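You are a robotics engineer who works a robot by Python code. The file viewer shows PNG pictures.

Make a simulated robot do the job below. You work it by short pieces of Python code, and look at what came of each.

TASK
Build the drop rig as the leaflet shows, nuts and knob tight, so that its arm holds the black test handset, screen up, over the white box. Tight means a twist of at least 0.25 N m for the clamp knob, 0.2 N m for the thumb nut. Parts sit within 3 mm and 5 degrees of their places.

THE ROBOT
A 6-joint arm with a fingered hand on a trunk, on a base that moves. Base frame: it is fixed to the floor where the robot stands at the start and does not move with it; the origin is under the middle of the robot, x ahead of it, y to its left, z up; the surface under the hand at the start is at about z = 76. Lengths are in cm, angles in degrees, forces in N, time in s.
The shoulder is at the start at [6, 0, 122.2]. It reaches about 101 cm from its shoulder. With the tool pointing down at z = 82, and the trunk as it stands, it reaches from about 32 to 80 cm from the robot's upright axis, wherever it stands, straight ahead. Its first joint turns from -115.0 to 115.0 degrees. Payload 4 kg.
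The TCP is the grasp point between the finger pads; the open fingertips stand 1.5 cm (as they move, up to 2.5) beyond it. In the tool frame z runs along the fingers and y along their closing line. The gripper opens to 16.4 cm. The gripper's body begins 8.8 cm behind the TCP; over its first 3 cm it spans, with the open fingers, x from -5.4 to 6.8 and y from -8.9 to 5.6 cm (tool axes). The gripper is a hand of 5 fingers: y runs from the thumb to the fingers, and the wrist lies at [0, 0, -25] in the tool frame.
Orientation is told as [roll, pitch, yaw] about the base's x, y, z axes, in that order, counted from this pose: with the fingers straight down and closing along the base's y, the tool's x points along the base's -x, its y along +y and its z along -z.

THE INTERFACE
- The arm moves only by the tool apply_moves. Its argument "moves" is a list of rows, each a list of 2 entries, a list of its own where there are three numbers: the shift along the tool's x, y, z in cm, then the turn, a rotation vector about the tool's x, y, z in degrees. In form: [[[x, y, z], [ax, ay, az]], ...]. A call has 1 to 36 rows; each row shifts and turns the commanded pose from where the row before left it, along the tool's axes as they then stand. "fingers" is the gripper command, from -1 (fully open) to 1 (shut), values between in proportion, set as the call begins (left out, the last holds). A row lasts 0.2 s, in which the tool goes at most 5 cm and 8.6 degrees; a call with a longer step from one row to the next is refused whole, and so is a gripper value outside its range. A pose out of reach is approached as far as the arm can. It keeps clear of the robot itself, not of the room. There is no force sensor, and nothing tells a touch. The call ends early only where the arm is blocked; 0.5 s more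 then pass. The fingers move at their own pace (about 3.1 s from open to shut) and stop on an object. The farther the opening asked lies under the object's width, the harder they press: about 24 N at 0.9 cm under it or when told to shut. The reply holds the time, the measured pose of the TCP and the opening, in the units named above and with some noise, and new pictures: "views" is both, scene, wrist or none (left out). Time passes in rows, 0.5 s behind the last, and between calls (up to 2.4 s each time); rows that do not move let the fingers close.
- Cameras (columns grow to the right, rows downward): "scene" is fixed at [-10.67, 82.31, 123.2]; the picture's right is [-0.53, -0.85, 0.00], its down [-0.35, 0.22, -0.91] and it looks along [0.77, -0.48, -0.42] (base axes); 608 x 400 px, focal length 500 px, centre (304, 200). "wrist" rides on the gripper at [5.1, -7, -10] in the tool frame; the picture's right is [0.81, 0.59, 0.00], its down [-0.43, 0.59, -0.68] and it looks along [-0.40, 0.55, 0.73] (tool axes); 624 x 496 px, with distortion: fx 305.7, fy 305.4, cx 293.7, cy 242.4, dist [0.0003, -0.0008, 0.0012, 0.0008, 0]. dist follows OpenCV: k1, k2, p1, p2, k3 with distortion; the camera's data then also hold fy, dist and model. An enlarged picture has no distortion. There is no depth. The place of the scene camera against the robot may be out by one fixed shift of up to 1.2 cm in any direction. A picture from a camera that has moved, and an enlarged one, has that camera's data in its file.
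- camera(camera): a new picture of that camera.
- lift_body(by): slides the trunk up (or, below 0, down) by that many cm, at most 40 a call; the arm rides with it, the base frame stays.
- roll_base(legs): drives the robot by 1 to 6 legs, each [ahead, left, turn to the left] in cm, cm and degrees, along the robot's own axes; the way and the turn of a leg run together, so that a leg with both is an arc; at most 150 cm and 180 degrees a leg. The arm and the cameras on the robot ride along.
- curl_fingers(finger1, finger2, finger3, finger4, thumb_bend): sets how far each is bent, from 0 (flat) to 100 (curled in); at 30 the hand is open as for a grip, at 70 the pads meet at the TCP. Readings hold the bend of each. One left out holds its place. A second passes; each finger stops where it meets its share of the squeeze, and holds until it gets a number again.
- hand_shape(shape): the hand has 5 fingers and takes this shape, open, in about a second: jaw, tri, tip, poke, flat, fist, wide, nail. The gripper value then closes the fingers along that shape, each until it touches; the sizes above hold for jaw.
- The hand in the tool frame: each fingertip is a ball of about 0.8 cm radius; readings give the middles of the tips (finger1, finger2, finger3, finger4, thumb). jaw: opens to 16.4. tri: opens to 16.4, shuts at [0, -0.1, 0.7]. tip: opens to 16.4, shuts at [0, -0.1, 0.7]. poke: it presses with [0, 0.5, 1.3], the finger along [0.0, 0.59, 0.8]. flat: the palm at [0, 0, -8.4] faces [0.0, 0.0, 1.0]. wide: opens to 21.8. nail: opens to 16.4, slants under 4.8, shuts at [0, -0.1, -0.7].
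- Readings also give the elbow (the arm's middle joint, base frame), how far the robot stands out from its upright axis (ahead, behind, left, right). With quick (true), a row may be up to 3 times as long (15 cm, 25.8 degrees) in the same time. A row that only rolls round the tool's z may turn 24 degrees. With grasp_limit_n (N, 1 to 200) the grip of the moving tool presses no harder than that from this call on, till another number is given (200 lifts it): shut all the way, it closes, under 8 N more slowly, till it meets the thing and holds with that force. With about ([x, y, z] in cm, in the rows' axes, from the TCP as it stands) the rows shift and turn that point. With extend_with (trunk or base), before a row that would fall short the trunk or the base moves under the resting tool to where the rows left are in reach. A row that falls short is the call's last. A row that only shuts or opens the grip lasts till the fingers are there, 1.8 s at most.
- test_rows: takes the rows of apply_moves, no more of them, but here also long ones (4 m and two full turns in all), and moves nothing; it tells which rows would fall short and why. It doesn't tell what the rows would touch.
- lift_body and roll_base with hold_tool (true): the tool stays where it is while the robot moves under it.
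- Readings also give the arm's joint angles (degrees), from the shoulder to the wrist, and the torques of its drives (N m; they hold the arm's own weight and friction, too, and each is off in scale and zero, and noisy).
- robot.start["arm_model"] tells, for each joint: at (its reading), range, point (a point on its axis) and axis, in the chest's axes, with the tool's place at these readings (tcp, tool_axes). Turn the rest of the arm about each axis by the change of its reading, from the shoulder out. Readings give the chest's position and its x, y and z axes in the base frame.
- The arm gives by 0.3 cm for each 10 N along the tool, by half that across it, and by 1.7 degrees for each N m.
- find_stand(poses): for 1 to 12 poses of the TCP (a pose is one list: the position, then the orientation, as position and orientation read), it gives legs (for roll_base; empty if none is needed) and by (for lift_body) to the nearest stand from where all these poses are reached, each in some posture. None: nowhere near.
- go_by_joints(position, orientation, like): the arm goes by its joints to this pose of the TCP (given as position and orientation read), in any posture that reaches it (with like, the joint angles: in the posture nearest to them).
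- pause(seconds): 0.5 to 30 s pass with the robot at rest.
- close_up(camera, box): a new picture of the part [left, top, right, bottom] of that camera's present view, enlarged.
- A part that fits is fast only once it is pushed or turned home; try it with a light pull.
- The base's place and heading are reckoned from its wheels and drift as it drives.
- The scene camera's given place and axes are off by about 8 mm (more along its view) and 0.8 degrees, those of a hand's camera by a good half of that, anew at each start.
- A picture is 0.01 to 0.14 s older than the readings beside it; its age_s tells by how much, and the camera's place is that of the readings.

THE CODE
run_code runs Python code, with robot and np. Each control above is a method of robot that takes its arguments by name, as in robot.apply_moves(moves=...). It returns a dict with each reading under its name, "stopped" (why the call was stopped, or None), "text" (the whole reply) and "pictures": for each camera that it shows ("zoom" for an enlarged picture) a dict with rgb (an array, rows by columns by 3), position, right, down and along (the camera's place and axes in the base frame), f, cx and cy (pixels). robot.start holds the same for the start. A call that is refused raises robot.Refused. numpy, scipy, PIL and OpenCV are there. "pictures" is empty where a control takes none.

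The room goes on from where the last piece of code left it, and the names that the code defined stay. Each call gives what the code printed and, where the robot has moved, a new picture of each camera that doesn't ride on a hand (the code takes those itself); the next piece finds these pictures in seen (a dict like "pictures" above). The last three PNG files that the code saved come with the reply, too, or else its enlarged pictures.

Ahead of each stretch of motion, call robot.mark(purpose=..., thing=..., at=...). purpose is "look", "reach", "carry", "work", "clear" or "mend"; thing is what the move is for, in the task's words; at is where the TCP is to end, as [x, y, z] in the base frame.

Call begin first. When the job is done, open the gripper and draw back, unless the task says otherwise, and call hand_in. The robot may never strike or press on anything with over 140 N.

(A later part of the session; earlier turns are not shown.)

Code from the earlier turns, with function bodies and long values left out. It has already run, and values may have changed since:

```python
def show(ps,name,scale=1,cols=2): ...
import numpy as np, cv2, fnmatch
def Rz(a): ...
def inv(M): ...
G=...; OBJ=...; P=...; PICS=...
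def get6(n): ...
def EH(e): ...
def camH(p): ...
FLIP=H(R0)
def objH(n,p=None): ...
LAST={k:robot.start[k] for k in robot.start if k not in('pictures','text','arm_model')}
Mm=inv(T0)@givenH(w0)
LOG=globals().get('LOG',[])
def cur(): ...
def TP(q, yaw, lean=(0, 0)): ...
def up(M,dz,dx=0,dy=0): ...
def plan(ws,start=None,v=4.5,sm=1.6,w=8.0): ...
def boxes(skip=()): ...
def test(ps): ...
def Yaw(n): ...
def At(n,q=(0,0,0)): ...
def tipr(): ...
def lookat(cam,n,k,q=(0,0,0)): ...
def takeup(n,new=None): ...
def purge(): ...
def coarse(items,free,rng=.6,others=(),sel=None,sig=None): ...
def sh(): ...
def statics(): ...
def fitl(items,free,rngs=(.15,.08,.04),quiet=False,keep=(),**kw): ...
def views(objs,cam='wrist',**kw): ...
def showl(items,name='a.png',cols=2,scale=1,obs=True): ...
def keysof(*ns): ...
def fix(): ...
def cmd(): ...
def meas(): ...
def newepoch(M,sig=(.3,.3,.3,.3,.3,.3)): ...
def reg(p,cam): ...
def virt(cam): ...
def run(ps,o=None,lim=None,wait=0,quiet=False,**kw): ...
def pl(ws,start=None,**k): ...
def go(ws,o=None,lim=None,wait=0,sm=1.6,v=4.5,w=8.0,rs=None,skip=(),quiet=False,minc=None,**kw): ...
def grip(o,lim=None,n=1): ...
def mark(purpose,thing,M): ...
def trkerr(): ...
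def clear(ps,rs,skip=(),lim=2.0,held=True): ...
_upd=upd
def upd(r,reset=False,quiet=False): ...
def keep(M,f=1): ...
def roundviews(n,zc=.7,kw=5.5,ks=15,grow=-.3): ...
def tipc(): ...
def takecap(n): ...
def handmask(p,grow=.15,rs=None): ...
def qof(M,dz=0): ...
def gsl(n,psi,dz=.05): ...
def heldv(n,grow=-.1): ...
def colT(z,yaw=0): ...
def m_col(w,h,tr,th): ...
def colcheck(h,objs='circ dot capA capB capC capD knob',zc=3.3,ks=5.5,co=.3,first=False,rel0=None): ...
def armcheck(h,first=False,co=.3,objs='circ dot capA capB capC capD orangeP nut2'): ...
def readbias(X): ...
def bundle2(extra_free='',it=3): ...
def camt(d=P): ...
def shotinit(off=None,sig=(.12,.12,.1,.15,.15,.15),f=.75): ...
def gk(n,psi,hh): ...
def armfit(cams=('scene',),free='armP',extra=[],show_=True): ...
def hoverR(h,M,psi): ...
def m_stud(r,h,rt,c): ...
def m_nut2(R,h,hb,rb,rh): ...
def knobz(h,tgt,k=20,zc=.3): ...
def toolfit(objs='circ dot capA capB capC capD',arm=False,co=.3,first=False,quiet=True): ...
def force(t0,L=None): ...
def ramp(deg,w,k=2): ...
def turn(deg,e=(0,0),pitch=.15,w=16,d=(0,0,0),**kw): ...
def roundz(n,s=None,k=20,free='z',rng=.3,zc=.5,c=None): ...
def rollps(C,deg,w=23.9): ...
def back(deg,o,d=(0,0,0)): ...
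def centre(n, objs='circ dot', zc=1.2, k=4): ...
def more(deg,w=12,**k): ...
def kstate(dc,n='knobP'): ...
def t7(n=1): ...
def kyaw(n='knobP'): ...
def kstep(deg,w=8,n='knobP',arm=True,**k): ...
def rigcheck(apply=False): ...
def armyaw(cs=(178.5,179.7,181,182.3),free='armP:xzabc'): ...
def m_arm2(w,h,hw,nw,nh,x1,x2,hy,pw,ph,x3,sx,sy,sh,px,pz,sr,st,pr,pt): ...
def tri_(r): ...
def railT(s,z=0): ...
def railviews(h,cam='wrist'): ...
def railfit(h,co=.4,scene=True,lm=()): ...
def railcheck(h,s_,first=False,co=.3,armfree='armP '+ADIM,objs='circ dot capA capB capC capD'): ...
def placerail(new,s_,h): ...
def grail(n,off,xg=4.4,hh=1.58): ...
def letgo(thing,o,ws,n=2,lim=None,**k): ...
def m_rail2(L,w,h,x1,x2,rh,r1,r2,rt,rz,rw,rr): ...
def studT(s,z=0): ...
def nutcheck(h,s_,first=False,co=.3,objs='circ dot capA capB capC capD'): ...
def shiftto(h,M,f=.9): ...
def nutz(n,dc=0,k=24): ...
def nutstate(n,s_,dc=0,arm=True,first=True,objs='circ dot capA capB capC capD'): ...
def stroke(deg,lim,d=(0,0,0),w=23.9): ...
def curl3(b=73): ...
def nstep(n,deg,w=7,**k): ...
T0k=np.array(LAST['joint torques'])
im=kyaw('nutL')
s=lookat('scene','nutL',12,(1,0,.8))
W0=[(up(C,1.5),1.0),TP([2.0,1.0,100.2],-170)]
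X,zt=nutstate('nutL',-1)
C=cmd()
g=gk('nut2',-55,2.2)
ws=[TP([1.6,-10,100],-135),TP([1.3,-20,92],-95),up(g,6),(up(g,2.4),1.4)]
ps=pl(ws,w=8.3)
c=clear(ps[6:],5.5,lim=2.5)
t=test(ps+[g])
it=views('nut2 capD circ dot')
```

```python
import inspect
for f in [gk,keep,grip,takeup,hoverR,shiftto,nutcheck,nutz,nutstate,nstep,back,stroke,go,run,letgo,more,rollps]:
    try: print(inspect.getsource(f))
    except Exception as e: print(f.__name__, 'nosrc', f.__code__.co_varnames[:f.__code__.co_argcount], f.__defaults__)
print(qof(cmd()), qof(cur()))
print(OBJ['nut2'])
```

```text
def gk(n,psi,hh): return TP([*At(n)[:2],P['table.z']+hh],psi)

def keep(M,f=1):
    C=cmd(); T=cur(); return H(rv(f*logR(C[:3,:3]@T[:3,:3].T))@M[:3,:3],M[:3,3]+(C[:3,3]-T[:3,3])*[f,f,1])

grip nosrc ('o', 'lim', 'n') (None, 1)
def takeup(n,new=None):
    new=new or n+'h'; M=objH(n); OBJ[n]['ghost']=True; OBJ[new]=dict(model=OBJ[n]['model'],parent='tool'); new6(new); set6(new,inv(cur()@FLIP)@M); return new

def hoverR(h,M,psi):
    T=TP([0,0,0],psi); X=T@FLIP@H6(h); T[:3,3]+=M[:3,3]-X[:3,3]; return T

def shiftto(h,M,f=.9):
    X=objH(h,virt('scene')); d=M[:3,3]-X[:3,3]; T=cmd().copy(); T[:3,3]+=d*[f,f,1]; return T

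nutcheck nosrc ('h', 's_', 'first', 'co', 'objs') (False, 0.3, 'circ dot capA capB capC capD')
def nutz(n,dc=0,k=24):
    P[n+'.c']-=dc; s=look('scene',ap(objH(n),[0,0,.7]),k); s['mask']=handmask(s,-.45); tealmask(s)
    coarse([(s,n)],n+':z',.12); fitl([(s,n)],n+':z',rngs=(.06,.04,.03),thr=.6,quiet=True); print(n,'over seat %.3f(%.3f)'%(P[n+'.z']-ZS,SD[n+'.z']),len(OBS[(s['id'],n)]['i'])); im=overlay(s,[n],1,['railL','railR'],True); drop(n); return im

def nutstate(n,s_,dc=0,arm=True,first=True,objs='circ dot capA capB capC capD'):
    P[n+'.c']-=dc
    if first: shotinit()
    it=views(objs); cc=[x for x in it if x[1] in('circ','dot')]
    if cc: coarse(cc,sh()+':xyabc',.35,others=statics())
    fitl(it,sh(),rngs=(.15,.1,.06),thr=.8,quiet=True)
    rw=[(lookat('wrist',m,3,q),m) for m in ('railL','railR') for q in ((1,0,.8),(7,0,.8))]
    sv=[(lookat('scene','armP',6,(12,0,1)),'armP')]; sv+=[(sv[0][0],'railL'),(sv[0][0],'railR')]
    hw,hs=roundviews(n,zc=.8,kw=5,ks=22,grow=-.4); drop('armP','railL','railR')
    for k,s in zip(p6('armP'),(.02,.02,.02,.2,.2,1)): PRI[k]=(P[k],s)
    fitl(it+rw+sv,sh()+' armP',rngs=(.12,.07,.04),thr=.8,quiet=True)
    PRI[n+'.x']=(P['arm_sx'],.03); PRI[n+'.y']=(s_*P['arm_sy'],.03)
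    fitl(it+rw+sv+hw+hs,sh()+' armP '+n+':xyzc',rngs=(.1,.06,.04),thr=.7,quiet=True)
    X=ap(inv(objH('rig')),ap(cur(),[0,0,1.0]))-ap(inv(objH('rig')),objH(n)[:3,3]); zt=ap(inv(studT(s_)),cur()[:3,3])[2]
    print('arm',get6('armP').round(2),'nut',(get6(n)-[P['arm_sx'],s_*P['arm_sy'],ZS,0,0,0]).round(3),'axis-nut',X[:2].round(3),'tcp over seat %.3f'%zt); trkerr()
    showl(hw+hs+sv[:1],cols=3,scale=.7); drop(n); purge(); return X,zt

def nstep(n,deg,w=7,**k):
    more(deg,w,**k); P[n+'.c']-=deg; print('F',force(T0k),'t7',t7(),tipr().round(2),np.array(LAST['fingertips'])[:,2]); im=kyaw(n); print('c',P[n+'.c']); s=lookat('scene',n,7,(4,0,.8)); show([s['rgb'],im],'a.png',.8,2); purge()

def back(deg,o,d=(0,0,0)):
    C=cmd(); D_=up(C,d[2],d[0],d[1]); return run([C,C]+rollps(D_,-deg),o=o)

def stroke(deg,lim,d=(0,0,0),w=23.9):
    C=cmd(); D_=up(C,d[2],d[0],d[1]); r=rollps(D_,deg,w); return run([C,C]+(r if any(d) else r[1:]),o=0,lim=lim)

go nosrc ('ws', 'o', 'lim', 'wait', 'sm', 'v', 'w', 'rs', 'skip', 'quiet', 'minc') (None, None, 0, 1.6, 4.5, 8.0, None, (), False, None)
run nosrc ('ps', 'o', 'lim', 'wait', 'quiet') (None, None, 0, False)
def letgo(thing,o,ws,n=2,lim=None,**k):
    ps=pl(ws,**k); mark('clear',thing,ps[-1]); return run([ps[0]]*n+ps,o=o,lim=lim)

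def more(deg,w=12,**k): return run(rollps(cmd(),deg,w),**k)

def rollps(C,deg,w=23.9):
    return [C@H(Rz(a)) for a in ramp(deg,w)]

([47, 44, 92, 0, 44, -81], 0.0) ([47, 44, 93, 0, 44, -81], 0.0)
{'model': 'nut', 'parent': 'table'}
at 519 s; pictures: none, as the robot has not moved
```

```python
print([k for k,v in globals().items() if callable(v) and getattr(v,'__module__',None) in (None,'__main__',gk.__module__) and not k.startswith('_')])
g=gk('nut2',-55,2.2)
print(g[:3,3], cur()[:3,3], cmd()[:3,3], keep(g,.8)[:3,3])
print(LAST['opening'], LAST['joint torques'])
hw,hs=roundviews('nut2',zc=.8,kw=4,ks=14,grow=-.4)
showl(hw+hs,cols=2,scale=.8)
```

```text
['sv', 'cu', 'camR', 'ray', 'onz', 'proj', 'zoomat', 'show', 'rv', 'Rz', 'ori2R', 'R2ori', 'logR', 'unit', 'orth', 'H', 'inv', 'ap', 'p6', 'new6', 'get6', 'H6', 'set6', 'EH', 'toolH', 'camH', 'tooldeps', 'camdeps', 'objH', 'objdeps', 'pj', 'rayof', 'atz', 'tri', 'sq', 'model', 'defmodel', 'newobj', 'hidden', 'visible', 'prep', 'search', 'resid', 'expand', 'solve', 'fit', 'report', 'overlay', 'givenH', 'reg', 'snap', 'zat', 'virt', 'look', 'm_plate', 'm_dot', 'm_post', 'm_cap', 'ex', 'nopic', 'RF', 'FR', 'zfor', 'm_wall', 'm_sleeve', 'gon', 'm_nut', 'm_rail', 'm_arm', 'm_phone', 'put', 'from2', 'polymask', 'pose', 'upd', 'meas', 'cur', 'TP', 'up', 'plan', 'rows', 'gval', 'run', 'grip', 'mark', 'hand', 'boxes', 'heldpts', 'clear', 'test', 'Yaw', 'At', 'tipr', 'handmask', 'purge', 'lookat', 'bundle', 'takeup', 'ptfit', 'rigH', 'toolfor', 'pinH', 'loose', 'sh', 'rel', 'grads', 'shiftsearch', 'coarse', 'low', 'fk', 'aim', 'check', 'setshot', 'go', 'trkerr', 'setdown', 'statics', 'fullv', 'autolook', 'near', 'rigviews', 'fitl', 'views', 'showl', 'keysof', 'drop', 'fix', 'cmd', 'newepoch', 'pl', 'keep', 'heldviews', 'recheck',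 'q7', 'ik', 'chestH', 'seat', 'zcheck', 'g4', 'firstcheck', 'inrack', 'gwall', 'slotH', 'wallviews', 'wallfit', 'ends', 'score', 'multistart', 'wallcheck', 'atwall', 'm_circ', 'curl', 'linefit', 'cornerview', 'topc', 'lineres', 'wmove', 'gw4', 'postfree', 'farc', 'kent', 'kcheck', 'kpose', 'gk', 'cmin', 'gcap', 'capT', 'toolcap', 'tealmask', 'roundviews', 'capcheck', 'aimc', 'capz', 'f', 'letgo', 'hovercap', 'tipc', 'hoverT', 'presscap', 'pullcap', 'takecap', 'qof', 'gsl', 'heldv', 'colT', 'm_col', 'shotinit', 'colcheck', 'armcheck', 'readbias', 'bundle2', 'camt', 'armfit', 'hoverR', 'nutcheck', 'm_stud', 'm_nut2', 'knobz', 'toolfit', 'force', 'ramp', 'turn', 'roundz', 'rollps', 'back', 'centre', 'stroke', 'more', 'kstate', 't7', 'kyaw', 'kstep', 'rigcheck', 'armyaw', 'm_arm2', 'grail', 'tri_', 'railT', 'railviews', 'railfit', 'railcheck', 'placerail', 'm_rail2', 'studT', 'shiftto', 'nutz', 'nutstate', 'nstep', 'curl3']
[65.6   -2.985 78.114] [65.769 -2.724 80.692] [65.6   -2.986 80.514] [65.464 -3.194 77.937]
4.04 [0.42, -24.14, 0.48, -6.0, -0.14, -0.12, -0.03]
at 519 s; pictures: a.png
```

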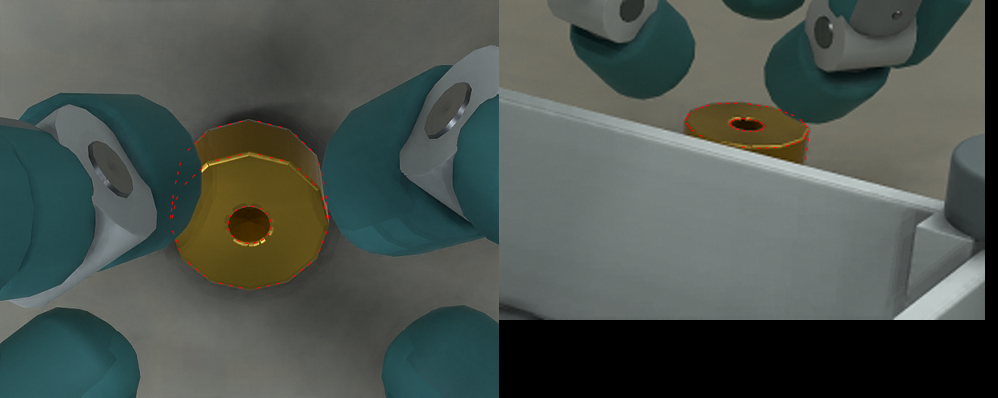

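```python
G=keep(g,.8); mark('reach','thumb nut',G)
go([(G,.4)],sm=1)
print('true-goal',(cur()[:3,3]-g[:3,3]).round(2), 'F', LAST['joint torques'])
X=inv(cur()@FLIP)@objH('nut2'); print('nut in hand',X[:3,3].round(2))
hw,hs=roundviews('nut2',zc=.8,kw=4,ks=14,grow=-.4)
showl(hw+hs,cols=2,scale=.8)
```

```text
Traceback (most recent call last):
  File "code258", line 1, in <module>
    G=keep(g,.8); mark('reach','thumb nut',G)
                  ~~~~^^^^^^^^^^^^^^^^^^^^^^^
IndexError: only integers, slices (`:`), ellipsis (`...`), numpy.newaxis (`None`) and integer or boolean arrays are valid indices
at 519 s; pictures: none, as the robot has not moved
```

```python
import dis
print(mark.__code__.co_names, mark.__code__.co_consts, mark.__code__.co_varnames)
users=[k for k,v in list(globals().items()) if callable(v) and hasattr(v,'__code__') and 'G' in v.__code__.co_names]
print(users)
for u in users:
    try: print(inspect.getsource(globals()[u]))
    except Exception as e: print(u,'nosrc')
dis.dis(mark)
```

```text
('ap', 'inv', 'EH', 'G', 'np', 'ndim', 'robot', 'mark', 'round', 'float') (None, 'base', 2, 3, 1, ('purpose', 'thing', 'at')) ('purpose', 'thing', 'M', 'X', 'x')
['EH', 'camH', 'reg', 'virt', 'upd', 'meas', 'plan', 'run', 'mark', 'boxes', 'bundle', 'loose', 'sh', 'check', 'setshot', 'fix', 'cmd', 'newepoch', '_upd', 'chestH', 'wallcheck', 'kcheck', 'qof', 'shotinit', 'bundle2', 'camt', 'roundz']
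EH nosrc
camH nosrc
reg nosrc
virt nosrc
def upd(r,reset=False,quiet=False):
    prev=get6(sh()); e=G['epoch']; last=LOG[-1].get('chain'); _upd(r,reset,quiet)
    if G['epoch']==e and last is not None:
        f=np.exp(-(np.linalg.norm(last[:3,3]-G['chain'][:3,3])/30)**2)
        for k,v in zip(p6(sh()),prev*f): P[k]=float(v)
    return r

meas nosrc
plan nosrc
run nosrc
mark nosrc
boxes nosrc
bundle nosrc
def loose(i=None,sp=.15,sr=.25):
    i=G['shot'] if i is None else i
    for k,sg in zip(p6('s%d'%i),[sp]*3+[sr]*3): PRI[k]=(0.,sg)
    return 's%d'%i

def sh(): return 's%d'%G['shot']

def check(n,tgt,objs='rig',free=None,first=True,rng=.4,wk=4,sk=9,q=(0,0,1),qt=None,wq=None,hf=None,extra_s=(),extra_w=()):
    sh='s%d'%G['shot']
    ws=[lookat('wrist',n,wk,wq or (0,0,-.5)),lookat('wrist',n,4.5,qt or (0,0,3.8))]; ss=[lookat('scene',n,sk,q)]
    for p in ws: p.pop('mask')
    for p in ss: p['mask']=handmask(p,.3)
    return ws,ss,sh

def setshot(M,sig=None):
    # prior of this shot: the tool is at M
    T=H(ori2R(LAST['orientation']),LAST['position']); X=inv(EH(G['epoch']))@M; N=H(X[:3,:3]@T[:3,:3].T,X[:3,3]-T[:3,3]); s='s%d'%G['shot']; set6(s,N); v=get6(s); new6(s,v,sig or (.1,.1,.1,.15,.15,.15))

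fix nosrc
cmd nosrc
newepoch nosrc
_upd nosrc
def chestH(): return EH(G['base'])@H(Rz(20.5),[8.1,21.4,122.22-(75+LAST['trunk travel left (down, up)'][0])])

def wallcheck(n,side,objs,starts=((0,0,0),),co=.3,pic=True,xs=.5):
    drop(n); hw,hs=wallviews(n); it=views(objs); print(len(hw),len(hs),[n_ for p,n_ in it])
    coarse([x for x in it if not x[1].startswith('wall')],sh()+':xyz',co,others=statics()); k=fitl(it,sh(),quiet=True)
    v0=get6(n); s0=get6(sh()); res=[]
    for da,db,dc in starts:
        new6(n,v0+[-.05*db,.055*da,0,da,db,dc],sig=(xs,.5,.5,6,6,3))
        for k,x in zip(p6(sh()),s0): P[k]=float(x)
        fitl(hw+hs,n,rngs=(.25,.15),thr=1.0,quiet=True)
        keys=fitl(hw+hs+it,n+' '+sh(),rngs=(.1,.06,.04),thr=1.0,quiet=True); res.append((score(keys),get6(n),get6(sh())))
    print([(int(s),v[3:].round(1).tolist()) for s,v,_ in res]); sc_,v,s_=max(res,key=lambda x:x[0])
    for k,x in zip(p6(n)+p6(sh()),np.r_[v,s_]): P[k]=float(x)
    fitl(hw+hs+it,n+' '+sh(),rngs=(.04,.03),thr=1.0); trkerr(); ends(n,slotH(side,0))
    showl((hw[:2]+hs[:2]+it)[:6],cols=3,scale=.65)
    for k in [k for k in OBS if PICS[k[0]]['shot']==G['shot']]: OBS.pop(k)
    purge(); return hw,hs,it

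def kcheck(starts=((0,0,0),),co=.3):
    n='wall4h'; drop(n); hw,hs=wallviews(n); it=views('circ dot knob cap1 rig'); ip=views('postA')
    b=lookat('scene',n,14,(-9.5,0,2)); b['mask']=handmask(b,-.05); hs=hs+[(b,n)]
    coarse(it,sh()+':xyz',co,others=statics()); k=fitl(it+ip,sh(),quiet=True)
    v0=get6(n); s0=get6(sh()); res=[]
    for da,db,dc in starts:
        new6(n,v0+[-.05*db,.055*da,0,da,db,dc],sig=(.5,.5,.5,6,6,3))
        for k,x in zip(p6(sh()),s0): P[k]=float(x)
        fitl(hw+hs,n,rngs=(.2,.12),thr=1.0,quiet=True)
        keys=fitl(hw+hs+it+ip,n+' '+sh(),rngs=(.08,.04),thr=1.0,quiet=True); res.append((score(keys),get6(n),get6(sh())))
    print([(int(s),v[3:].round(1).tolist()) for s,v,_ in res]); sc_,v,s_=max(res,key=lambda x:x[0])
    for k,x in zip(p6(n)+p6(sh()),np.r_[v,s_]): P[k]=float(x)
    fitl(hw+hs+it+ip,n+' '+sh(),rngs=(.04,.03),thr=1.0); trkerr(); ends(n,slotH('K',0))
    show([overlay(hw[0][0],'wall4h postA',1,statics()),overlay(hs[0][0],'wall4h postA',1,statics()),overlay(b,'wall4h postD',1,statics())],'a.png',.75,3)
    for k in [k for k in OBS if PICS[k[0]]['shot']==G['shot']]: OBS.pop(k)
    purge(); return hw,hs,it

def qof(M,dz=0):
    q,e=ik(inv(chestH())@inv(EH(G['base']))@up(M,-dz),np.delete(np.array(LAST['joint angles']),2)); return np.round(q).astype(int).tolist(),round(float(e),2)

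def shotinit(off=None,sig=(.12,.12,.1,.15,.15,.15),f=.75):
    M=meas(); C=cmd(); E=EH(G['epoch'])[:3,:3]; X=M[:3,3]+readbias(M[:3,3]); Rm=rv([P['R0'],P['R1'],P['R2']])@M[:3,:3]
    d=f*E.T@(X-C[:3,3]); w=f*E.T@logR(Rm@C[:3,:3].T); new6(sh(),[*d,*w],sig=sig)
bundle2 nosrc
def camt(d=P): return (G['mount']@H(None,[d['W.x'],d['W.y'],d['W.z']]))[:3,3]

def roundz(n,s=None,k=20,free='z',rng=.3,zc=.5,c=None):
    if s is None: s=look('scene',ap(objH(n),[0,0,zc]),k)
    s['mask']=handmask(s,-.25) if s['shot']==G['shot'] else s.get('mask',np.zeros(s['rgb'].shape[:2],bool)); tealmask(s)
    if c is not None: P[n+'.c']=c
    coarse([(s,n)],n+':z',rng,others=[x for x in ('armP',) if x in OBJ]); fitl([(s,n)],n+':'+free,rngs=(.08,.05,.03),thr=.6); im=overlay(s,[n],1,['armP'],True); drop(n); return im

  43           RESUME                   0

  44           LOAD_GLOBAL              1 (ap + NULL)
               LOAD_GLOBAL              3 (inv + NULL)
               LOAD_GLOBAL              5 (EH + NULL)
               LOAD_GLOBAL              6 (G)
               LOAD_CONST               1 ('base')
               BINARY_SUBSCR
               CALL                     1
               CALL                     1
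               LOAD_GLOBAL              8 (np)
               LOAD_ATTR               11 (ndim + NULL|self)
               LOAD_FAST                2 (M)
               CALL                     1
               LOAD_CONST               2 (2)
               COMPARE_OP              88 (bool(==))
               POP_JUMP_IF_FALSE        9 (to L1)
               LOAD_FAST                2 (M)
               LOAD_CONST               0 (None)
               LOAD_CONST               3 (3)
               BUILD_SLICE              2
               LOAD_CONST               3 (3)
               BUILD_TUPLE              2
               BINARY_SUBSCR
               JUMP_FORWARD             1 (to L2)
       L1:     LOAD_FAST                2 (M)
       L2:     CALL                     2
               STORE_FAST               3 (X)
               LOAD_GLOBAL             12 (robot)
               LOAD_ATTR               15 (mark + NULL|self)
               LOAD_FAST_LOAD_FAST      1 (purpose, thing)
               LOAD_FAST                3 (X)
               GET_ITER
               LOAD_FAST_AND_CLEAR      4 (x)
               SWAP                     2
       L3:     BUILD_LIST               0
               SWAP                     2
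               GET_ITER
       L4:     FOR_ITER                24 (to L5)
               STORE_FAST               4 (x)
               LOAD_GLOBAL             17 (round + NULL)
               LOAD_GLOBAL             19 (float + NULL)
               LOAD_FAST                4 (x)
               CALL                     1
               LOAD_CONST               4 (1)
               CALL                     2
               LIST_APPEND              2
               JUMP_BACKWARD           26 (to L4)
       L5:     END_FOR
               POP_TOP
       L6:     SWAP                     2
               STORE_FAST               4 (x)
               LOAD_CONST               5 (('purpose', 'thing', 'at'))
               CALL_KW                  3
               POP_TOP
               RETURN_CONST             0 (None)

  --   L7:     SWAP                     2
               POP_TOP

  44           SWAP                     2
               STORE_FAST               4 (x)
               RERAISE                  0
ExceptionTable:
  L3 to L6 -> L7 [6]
at 519 s; pictures: none, as the robot has not moved
```

```python
import gc
Gpose=G
c=[o for o in gc.get_objects() if isinstance(o,dict) and 'epoch' in o and 'mount' in o]
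print(len(c))
ks={}
for u in users:
    fn=globals()[u]
    def walk(co):
        ins=list(dis.get_instructions(co))
        for i,x in enumerate(ins):
            if x.opname=='LOAD_GLOBAL' and x.argval=='G':
                ks.setdefault((ins[i+1].argval,ins[i+2].opname),[]).append(u)
        for k in co.co_consts:
            if hasattr(k,'co_code'): walk(k)
    walk(fn.__code__)
for k,v in ks.items(): print(k,sorted(set(v)))
print(LOG[-1]); print(len(LOG))
p=list(PICS.values())[-1] if isinstance(PICS,dict) else PICS[-1]
print({k:v for k,v in p.items() if k not in('rgb','mask','g','gx','gy') and np.size(v)<40})
```

```text
0
('c%d', 'LOAD_FAST') ['EH', 'newepoch']
('mount', 'BINARY_SUBSCR') ['camH', 'camt']
('epoch', 'BINARY_SUBSCR') ['_upd', 'bundle', 'bundle2', 'cmd', 'reg', 'setshot', 'shotinit', 'upd', 'virt']
('shot', 'BINARY_SUBSCR') ['_upd', 'check', 'kcheck', 'loose', 'reg', 'roundz', 'setshot', 'sh', 'virt', 'wallcheck']
('chain', 'BINARY_SUBSCR') ['_upd', 'cmd', 'reg', 'run', 'upd', 'virt']
('base', 'BINARY_SUBSCR') ['bundle2', 'chestH', 'mark', 'meas', 'qof']
('cmd', 'BINARY_SUBSCR') ['plan']
('chain', 'STORE_SUBSCR') ['newepoch', 'run']
('get', 'LOAD_CONST') ['boxes', 'newepoch']
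('cmd', 'STORE_SUBSCR') ['fix']
('epoch', 'STORE_SUBSCR') ['newepoch']
('ne', 'STORE_SUBSCR') ['newepoch']
('shot', 'COPY') ['_upd']
{'stopped': None, 'time': 518.6, 'position': [65.79, -3.12, 80.75], 'orientation': [0.1, -0.1, -35.1], 'opening': 4.04, 'shape': 'jaw', 'bend': [60.0, 61.0, 61.0, 60.0, 60.0], 'fingertips': [[2.75, -0.84, 0.63], [1.59, 2.27, 0.58], [-1.6, 2.19, 0.56], [-2.57, -0.89, 0.69], [-0.03, -2.79, 0.62]], 'joint angles': [47.3, 43.9, 0.0, 91.8, 0.1, 44.1, -81.8], 'joint torques': [0.42, -24.14, 0.48, -6.0, -0.14, -0.12, -0.03], 'elbow': [38.07, 10.93, 132.3], 'trunk travel left (down, up)': [-62.0, 37.0], 'robot x, y, heading': [7.64, 21.36, 20.5], 'stands out': [52.7, 33.5, 31.4, 49.9], 'chest position': [8.07, 21.12, 109.25], 'chest axes': [[0.9368, 0.3498, -0.0012], [-0.3498, 0.9368, 0.0008], [0.0014, -0.0004, 1.0]], "joints allow a turn about the tool's z of": [250.0, -90.0], 'dv': array([ 0.182, -0.317,  0.236]), 'dr': array([-0.024, -0.139,  0.233]), 'shot': 234, 'chain': array([[-0.813,  0.583,  0.002, 65.416],
       [ 0.583,  0.813,  0.002, -2.91 ],
       [-0.   ,  0.003, -1.   , 80.535],
       [ 0.   ,  0.   ,  0.   ,  1.   ]]), 'epoch': 2}
234
{'position': array([-10.67,  82.31, 123.2 ]), 'right': array([-0.528, -0.849,  0.   ]), 'down': array([-0.354,  0.22 , -0.909]), 'along': array([ 0.772, -0.48 , -0.417]), 'f': 6998.9, 'cx': -1648.4, 'cy': 468.5, 'age_s': 0.087, 'cam': 'scene', 'id': 1012, 'C': array([[ -0.528,  -0.354,   0.772, -10.67 ],
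       [ -0.849,   0.22 ,  -0.48 ,  82.31 ],
       [  0.   ,  -0.909,  -0.417, 123.2  ],
       [  0.   ,   0.   ,   0.   ,   1.   ]]), 'epoch': 2, 'shot': 234, 'T': array([[-0.813,  0.583,  0.002, 65.416],
       [ 0.583,  0.813,  0.002, -2.91 ],
       [-0.   ,  0.003, -1.   , 80.535],
       [ 0.   ,  0.   ,  0.   ,  1.   ]])}
at 519 s; pictures: none, as the robot has not moved
```

```python
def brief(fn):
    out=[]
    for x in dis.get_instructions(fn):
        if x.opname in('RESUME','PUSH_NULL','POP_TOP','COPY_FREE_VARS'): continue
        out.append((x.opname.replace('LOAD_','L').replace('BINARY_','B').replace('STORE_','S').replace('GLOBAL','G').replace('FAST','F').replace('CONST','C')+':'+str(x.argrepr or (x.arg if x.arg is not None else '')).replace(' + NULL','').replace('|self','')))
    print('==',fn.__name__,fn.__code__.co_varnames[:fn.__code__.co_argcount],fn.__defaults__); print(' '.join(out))
for fn in [EH,camH,newepoch,_upd,fix,cmd,meas,virt,cur]: brief(fn)
print([k for k in P if k[0] in 'eE' and len(k)<7][:40])
```

```text
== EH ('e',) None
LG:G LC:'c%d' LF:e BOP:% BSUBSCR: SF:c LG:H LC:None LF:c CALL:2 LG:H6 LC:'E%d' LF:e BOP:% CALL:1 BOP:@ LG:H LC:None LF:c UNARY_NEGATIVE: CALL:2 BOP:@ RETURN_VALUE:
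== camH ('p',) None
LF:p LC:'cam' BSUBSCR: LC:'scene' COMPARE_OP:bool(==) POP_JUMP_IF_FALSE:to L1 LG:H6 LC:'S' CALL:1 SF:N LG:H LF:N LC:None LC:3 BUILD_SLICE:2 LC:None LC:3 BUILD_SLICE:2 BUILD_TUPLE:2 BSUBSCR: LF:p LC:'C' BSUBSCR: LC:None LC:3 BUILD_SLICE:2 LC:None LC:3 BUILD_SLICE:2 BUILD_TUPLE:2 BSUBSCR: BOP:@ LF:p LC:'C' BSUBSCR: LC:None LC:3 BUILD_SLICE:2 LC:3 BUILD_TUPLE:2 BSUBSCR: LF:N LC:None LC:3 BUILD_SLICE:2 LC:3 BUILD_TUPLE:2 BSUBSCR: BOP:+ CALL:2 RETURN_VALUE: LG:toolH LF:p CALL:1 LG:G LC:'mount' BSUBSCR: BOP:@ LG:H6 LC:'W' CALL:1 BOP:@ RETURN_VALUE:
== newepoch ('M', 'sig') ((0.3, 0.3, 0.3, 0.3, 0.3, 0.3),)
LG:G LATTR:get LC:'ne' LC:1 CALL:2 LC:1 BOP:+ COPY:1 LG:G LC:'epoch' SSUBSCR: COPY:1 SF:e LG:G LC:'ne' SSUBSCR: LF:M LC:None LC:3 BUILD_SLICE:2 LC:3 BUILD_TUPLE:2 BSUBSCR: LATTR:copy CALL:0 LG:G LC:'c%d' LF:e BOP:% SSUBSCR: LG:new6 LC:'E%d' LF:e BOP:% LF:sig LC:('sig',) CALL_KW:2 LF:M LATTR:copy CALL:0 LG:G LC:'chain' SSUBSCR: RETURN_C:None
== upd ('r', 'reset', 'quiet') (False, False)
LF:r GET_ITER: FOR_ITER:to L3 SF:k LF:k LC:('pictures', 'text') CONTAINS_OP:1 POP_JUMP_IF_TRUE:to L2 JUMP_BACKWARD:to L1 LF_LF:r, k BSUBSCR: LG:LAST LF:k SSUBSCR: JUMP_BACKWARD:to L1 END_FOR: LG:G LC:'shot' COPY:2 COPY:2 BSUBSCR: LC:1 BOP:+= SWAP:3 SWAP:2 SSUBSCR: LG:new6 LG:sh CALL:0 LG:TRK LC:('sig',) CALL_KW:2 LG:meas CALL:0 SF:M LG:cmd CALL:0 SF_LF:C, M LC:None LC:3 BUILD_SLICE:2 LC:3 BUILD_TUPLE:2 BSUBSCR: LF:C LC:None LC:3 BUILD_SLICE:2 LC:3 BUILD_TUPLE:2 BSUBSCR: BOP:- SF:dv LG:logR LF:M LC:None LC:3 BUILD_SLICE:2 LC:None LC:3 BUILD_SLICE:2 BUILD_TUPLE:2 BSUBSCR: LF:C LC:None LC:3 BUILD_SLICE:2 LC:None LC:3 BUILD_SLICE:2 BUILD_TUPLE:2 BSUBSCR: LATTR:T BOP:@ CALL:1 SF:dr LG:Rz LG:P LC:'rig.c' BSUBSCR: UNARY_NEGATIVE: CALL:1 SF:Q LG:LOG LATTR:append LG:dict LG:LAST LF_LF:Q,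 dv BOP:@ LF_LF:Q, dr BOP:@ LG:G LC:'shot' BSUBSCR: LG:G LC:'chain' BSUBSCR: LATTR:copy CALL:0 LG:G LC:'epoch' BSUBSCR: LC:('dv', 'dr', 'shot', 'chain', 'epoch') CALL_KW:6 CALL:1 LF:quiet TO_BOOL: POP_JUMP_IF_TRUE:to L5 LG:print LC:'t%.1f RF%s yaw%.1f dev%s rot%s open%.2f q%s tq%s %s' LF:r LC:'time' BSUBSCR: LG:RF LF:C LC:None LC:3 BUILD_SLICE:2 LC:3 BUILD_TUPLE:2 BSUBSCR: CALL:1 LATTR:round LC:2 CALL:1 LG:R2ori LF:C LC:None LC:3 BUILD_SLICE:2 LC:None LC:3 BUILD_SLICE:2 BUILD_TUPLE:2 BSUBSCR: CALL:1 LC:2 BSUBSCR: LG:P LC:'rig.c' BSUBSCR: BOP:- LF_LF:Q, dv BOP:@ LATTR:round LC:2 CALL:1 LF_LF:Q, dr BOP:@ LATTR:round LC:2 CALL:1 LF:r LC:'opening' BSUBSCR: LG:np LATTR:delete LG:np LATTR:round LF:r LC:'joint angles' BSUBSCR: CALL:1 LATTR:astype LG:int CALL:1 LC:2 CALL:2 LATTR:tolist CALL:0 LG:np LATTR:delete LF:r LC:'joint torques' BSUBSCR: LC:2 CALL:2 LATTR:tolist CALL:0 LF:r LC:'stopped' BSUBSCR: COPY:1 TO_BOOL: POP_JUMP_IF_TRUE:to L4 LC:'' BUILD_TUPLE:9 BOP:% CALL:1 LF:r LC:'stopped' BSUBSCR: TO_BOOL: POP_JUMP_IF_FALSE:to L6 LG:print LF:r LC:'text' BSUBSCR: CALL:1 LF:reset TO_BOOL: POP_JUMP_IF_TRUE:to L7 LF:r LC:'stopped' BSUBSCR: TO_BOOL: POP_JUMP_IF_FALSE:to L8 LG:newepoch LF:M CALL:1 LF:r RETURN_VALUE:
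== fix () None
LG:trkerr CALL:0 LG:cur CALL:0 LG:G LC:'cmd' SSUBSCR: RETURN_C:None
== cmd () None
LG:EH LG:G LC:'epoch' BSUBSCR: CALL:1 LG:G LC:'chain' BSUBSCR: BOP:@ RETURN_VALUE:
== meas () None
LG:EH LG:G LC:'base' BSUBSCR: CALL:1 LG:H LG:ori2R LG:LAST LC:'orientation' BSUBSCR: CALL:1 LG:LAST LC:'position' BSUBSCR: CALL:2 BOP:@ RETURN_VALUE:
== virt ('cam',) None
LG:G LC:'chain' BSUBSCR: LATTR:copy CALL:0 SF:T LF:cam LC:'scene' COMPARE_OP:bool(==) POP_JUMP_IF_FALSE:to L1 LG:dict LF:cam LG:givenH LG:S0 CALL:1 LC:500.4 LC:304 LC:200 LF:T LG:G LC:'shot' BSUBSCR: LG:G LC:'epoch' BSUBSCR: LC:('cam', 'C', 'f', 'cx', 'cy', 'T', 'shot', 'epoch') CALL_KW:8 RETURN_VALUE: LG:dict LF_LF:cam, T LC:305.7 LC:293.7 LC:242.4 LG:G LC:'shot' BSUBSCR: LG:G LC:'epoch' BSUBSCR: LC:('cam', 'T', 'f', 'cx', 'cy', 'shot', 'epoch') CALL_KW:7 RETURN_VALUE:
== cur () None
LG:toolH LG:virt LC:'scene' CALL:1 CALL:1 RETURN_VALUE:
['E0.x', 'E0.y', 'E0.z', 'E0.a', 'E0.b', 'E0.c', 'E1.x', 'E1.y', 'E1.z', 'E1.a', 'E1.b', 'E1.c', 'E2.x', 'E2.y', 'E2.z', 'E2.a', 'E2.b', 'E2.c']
at 519 s; pictures: none, as the robot has not moved
```

```python
for fn in [boxes,run,reg,plan]: brief(fn)
print([(i,l['time'],l.get('epoch')) for i,l in enumerate(LOG) if i==0 or l.get('epoch')!=LOG[i-1].get('epoch')])
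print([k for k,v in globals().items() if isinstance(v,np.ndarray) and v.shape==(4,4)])
```

```text
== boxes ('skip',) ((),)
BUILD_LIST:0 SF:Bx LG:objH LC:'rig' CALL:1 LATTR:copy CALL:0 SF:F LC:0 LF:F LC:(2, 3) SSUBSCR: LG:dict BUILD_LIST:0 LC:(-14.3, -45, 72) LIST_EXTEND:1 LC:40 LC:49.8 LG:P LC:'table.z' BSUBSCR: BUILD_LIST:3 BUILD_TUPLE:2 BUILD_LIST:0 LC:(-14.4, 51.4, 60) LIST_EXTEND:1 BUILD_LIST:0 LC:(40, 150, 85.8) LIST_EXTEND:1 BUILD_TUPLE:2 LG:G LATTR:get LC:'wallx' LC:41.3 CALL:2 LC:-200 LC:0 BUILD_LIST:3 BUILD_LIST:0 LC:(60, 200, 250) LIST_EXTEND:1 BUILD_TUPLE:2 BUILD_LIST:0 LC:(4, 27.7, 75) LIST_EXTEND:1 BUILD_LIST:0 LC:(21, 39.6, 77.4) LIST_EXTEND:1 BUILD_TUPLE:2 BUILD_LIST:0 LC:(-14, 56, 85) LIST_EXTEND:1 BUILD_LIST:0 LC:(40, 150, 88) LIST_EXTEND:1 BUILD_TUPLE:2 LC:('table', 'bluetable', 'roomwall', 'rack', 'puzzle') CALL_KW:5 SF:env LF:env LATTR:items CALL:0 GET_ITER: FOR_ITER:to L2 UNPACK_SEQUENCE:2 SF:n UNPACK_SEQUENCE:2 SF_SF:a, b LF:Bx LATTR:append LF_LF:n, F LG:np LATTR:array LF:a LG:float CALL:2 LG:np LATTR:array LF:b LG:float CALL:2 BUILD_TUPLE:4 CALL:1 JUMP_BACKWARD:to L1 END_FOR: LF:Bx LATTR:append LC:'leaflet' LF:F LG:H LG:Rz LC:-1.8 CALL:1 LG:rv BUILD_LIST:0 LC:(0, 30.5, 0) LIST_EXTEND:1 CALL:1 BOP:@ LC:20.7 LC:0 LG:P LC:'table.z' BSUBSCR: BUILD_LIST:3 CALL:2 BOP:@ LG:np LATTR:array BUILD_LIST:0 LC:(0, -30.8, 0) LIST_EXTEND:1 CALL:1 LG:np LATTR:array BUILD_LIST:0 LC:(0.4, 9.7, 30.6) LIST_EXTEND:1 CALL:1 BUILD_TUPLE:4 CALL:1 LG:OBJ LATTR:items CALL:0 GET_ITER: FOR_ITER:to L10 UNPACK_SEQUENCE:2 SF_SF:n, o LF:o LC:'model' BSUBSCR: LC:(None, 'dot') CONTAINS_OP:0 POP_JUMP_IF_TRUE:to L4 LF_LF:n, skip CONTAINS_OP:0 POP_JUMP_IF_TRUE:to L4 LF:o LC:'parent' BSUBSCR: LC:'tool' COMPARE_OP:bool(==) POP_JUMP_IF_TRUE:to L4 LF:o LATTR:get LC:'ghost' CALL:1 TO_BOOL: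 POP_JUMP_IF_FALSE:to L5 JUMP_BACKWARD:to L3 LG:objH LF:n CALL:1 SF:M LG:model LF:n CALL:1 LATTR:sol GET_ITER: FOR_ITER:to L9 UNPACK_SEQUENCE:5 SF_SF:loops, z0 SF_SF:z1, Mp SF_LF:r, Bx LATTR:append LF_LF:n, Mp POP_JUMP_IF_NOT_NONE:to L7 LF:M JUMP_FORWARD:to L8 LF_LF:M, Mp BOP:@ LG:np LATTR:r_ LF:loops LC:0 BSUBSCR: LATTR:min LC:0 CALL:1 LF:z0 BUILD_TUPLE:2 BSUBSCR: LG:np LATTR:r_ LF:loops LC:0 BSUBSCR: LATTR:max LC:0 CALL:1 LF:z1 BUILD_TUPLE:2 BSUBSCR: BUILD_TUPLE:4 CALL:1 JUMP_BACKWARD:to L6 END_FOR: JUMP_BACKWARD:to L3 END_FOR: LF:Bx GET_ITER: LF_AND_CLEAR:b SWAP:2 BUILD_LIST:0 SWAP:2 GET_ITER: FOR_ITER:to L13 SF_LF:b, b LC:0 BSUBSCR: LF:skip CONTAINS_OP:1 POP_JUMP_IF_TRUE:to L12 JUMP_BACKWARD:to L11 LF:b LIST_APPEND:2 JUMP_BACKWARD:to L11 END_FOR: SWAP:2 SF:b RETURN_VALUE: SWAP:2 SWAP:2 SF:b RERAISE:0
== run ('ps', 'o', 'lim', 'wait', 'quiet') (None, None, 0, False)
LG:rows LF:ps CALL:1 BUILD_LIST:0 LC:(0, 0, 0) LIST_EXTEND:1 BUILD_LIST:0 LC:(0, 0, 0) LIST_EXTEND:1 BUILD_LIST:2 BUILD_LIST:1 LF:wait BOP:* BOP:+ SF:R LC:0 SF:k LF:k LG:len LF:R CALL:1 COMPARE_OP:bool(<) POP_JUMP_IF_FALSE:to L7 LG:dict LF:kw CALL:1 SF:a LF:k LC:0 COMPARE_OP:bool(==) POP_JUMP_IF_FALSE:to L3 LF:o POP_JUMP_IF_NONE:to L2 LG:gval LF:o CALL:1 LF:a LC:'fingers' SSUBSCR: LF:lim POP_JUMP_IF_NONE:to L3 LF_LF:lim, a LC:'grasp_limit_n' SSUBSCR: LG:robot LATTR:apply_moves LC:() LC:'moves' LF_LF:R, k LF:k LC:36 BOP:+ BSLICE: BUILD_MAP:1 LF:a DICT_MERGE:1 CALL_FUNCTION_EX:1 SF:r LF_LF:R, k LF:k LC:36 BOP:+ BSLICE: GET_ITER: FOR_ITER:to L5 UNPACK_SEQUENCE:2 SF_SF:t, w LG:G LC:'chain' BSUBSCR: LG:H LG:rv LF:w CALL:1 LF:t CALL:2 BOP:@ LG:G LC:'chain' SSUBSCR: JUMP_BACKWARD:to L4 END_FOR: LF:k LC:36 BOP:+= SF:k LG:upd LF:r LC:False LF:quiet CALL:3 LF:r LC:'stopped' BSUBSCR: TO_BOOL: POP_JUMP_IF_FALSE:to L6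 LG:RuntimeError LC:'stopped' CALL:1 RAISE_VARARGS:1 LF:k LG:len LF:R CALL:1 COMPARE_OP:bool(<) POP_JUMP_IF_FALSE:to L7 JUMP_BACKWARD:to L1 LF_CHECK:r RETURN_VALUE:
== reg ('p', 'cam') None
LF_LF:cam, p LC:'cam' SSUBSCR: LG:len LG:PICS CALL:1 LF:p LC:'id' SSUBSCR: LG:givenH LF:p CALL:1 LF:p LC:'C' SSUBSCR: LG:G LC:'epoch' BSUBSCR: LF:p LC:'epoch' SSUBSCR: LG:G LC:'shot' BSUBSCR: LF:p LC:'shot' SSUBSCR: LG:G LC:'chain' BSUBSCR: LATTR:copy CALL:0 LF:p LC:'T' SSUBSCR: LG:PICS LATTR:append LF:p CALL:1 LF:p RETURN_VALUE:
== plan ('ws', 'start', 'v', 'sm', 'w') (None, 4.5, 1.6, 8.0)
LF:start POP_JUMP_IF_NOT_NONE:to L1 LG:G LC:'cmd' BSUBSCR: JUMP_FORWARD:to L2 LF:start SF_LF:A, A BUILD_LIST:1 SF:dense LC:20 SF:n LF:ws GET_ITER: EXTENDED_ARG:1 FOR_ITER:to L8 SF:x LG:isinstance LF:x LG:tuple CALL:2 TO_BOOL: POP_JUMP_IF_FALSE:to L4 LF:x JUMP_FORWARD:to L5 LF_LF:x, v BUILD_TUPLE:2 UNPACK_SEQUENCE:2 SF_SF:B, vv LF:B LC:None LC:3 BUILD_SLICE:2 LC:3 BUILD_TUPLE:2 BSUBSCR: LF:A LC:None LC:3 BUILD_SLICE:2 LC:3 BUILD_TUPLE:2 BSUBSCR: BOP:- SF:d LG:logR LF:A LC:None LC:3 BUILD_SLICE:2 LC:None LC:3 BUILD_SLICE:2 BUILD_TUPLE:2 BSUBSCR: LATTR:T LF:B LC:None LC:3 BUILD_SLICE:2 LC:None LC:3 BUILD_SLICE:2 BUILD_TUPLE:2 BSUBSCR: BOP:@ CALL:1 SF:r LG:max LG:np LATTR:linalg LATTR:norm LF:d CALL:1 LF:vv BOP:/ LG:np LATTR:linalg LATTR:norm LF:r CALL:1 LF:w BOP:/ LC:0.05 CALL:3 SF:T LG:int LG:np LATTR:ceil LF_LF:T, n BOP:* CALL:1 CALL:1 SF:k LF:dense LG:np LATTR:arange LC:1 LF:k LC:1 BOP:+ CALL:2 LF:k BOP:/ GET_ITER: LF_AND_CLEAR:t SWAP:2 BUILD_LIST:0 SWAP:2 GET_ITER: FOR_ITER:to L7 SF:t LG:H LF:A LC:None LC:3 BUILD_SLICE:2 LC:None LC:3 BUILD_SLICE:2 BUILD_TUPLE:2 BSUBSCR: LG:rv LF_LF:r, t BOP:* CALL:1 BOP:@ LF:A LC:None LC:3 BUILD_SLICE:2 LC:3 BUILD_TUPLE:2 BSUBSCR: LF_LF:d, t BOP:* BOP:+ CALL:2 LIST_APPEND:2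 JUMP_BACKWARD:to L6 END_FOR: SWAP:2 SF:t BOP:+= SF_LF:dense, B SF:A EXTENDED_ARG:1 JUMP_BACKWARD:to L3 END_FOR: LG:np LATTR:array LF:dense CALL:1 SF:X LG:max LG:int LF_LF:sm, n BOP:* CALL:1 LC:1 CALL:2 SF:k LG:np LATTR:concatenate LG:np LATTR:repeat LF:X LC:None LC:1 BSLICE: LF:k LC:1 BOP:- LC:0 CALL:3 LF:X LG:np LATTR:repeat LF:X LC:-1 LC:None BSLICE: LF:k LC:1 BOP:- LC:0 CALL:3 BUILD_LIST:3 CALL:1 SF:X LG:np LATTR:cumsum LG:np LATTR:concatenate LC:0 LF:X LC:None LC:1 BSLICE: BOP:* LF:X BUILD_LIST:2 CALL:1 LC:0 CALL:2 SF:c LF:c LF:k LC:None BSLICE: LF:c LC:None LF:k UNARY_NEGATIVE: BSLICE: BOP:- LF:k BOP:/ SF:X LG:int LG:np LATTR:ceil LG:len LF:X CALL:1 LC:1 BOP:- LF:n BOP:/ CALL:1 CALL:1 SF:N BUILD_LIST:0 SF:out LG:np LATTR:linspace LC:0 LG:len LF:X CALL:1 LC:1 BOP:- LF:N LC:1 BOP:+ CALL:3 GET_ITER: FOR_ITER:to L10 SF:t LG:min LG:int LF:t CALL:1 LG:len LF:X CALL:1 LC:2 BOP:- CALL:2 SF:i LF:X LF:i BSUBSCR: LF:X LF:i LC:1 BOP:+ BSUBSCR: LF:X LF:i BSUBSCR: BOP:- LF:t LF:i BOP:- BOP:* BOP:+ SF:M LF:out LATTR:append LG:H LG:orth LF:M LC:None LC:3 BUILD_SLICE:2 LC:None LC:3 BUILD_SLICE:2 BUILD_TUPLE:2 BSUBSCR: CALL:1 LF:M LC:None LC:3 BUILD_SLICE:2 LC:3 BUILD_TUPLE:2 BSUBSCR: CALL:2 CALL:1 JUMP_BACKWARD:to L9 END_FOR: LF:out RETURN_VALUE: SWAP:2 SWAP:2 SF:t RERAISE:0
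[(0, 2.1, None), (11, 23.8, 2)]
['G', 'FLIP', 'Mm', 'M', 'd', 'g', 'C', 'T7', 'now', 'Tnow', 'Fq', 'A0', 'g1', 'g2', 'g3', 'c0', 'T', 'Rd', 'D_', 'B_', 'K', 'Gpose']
at 519 s; pictures: none, as the robot has not moved
```

```python
np.set_printoptions(precision=4,suppress=True)
print(Mm); print(get6('W'),get6('E0'),get6('E1'),get6('E2'))
for i in range(0,14): l=LOG[i]; print(i,l['time'],l['position'],l.get('epoch'),l.get('shot'),l['chain'][:3,3] if 'chain' in l else None,l['robot x, y, heading'])
for p in PICS[:60]:
    if p['cam']=='wrist': print(p['id'],p['epoch'],p['shot'],p['T'][:3,3],(inv(p['T'])@p['C'])[:3].round(4).tolist())
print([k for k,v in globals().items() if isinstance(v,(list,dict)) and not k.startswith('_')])
```

```text
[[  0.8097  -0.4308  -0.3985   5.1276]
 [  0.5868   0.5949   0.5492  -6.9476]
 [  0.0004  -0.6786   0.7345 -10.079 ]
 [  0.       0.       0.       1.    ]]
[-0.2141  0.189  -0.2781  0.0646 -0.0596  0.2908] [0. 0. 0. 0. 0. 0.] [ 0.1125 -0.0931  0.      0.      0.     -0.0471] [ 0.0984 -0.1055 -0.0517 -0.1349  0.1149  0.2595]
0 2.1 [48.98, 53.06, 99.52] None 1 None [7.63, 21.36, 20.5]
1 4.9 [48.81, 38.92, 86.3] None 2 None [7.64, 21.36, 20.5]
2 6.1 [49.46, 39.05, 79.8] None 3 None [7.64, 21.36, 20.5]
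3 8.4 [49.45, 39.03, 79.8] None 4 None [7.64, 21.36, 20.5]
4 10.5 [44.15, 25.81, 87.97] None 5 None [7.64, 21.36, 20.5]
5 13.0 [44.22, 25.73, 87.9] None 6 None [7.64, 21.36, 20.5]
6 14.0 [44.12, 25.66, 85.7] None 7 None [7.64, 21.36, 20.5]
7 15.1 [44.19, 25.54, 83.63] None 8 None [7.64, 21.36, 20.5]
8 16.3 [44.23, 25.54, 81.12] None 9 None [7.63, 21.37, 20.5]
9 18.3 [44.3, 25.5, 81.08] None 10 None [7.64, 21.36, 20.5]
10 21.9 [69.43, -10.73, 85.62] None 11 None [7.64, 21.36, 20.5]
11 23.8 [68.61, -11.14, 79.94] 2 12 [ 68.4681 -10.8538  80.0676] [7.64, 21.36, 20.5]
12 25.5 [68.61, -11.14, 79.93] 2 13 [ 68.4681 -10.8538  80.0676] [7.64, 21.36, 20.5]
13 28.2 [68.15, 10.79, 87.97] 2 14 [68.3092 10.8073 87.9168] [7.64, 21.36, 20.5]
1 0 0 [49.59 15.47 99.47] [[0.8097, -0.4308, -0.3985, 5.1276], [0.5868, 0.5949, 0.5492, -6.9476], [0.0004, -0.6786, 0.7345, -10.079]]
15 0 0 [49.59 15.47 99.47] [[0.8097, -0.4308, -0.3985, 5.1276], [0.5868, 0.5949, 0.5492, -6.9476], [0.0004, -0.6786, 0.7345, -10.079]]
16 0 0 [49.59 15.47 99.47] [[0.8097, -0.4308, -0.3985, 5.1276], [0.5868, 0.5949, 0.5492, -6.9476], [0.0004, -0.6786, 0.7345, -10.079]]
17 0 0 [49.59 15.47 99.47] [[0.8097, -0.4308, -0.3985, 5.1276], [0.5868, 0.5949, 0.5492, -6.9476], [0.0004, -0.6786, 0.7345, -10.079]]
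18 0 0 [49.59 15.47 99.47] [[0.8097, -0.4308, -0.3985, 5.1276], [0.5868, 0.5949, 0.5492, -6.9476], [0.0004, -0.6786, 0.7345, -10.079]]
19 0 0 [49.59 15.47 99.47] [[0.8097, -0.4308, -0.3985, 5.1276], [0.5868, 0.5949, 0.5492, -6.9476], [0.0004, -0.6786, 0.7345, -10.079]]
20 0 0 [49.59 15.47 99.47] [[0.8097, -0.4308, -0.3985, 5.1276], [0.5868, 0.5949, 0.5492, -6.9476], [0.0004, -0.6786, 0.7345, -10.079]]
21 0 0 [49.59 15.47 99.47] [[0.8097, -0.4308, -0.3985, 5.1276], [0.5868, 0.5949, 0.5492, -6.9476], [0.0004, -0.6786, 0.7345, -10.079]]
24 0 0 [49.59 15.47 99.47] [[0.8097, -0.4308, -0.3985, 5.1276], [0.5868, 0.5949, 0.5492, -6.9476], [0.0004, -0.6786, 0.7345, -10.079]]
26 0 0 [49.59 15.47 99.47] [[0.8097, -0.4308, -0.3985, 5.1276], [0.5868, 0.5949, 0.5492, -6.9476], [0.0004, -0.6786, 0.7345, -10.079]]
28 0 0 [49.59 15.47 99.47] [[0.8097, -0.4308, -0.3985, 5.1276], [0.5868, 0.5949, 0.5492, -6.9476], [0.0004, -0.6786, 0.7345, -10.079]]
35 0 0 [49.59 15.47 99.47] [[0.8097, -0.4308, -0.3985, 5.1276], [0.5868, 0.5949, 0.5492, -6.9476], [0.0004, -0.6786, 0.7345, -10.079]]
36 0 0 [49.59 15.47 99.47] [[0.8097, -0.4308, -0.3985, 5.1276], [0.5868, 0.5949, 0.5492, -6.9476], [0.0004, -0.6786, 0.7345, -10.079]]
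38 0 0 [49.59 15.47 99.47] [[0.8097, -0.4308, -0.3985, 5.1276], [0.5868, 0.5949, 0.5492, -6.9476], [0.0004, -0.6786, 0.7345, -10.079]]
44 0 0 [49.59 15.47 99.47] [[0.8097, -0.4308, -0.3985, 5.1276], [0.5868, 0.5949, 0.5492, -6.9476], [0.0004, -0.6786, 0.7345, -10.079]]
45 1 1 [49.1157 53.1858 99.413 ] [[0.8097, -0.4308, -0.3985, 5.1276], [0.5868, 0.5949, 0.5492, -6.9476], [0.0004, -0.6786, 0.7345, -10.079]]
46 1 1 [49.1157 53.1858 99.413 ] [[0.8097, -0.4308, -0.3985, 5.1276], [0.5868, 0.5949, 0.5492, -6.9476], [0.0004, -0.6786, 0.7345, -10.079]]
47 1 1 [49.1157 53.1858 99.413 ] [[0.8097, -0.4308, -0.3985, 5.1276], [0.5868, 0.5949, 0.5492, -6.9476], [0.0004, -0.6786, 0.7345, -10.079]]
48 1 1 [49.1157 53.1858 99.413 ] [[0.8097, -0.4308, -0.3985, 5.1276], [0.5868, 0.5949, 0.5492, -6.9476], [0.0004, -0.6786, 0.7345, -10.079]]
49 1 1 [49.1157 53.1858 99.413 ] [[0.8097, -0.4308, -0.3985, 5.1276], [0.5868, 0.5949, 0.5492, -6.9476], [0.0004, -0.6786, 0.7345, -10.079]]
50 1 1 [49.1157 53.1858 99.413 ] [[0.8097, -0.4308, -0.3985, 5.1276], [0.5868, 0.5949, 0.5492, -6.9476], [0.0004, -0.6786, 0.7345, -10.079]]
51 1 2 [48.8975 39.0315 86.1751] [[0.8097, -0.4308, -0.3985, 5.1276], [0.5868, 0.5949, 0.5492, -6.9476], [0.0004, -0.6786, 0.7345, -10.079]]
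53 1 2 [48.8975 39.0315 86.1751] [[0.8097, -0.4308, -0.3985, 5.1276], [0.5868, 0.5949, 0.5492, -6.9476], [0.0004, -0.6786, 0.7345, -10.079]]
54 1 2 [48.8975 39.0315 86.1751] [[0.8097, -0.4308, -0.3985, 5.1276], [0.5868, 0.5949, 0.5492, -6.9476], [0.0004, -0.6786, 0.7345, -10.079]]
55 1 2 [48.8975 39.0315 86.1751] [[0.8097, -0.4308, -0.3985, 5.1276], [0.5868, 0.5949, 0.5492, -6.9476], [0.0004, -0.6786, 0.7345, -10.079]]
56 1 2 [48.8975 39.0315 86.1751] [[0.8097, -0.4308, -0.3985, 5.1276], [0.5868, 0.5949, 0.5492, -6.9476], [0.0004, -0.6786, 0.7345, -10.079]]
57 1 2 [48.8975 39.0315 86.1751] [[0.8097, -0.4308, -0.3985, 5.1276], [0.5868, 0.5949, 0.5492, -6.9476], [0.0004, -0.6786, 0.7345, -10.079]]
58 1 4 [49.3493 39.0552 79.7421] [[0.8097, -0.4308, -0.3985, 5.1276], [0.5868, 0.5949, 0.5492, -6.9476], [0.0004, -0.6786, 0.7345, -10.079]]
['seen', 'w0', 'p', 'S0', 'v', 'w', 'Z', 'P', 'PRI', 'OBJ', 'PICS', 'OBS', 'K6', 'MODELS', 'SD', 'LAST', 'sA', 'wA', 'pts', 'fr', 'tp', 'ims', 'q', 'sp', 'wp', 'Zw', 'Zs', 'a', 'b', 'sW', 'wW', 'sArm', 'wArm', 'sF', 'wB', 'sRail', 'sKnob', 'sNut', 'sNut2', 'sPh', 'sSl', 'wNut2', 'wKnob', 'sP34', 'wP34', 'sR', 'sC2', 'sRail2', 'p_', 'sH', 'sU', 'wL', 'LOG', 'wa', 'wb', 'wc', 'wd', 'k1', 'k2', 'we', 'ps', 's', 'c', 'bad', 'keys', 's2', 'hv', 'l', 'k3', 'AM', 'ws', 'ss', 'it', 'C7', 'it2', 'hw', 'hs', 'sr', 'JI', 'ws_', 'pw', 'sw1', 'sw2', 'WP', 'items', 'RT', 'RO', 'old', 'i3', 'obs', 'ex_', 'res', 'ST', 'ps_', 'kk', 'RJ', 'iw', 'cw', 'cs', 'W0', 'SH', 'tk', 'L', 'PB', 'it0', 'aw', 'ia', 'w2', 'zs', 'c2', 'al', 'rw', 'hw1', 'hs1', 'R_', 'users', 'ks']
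at 519 s; pictures: none, as the robot has not moved
```

```python
G=dict(mount=Mm.copy(),epoch=2,ne=2,shot=234,chain=LOG[-1]['chain'].copy(),base=1,c0=np.zeros(3))
Q=Rz(-P['rig.c'])
for nm,c1 in [('base',[7.64,21.36,0]),('zero',[0,0,0]),('tool',LOG[0]['position'])]:
  for nm2,c2 in [('l10',LOG[10]['position']),('l11',LOG[11]['chain'][:3,3])]:
    G['c1']=np.array(c1,float); G['c2']=np.array(c2,float)
    print(nm,nm2,cmd()[:3,3],cur()[:3,3],'dv',Q@(meas()[:3,3]-cmd()[:3,3]),LOG[-1]['dv'], np.abs(keep(gk('nut2',-55,2.2),.8)-Gpose).max())
for p in PICS:
    if p['epoch']==2: print(p['shot'],p['T'][:3,3]); break
print([k for k in P if 'wallx' in k])
```

```text
base l10 [65.4684 -3.0454 80.4727] [65.6379 -2.7843 80.6503] dv [ 0.3176 -0.342   0.2773] [ 0.1816 -0.3173  0.2357] 0.0
base l11 [65.479  -3.0279 80.4705] [65.6484 -2.7669 80.6481] dv [ 0.3018 -0.3549  0.2795] [ 0.1816 -0.3173  0.2357] 0.0
zero l10 [65.4684 -3.0454 80.4727] [65.6379 -2.7843 80.6503] dv [ 0.332  -0.3539  0.2773] [ 0.1816 -0.3173  0.2357] 0.0
zero l11 [65.479  -3.0279 80.4705] [65.6484 -2.7669 80.6481] dv [ 0.3162 -0.3667  0.2795] [ 0.1816 -0.3173  0.2357] 0.0
tool l10 [65.4684 -3.0454 80.4727] [65.6379 -2.7843 80.6503] dv [ 0.3044 -0.3013  0.2773] [ 0.1816 -0.3173  0.2357] 0.0
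tool l11 [65.479  -3.0279 80.4705] [65.6484 -2.7669 80.6481] dv [ 0.2886 -0.3141  0.2795] [ 0.1816 -0.3173  0.2357] 0.0
7 [44.5382 25.8687 85.8084]
[]
at 519 s; pictures: none, as the robot has not moved
```

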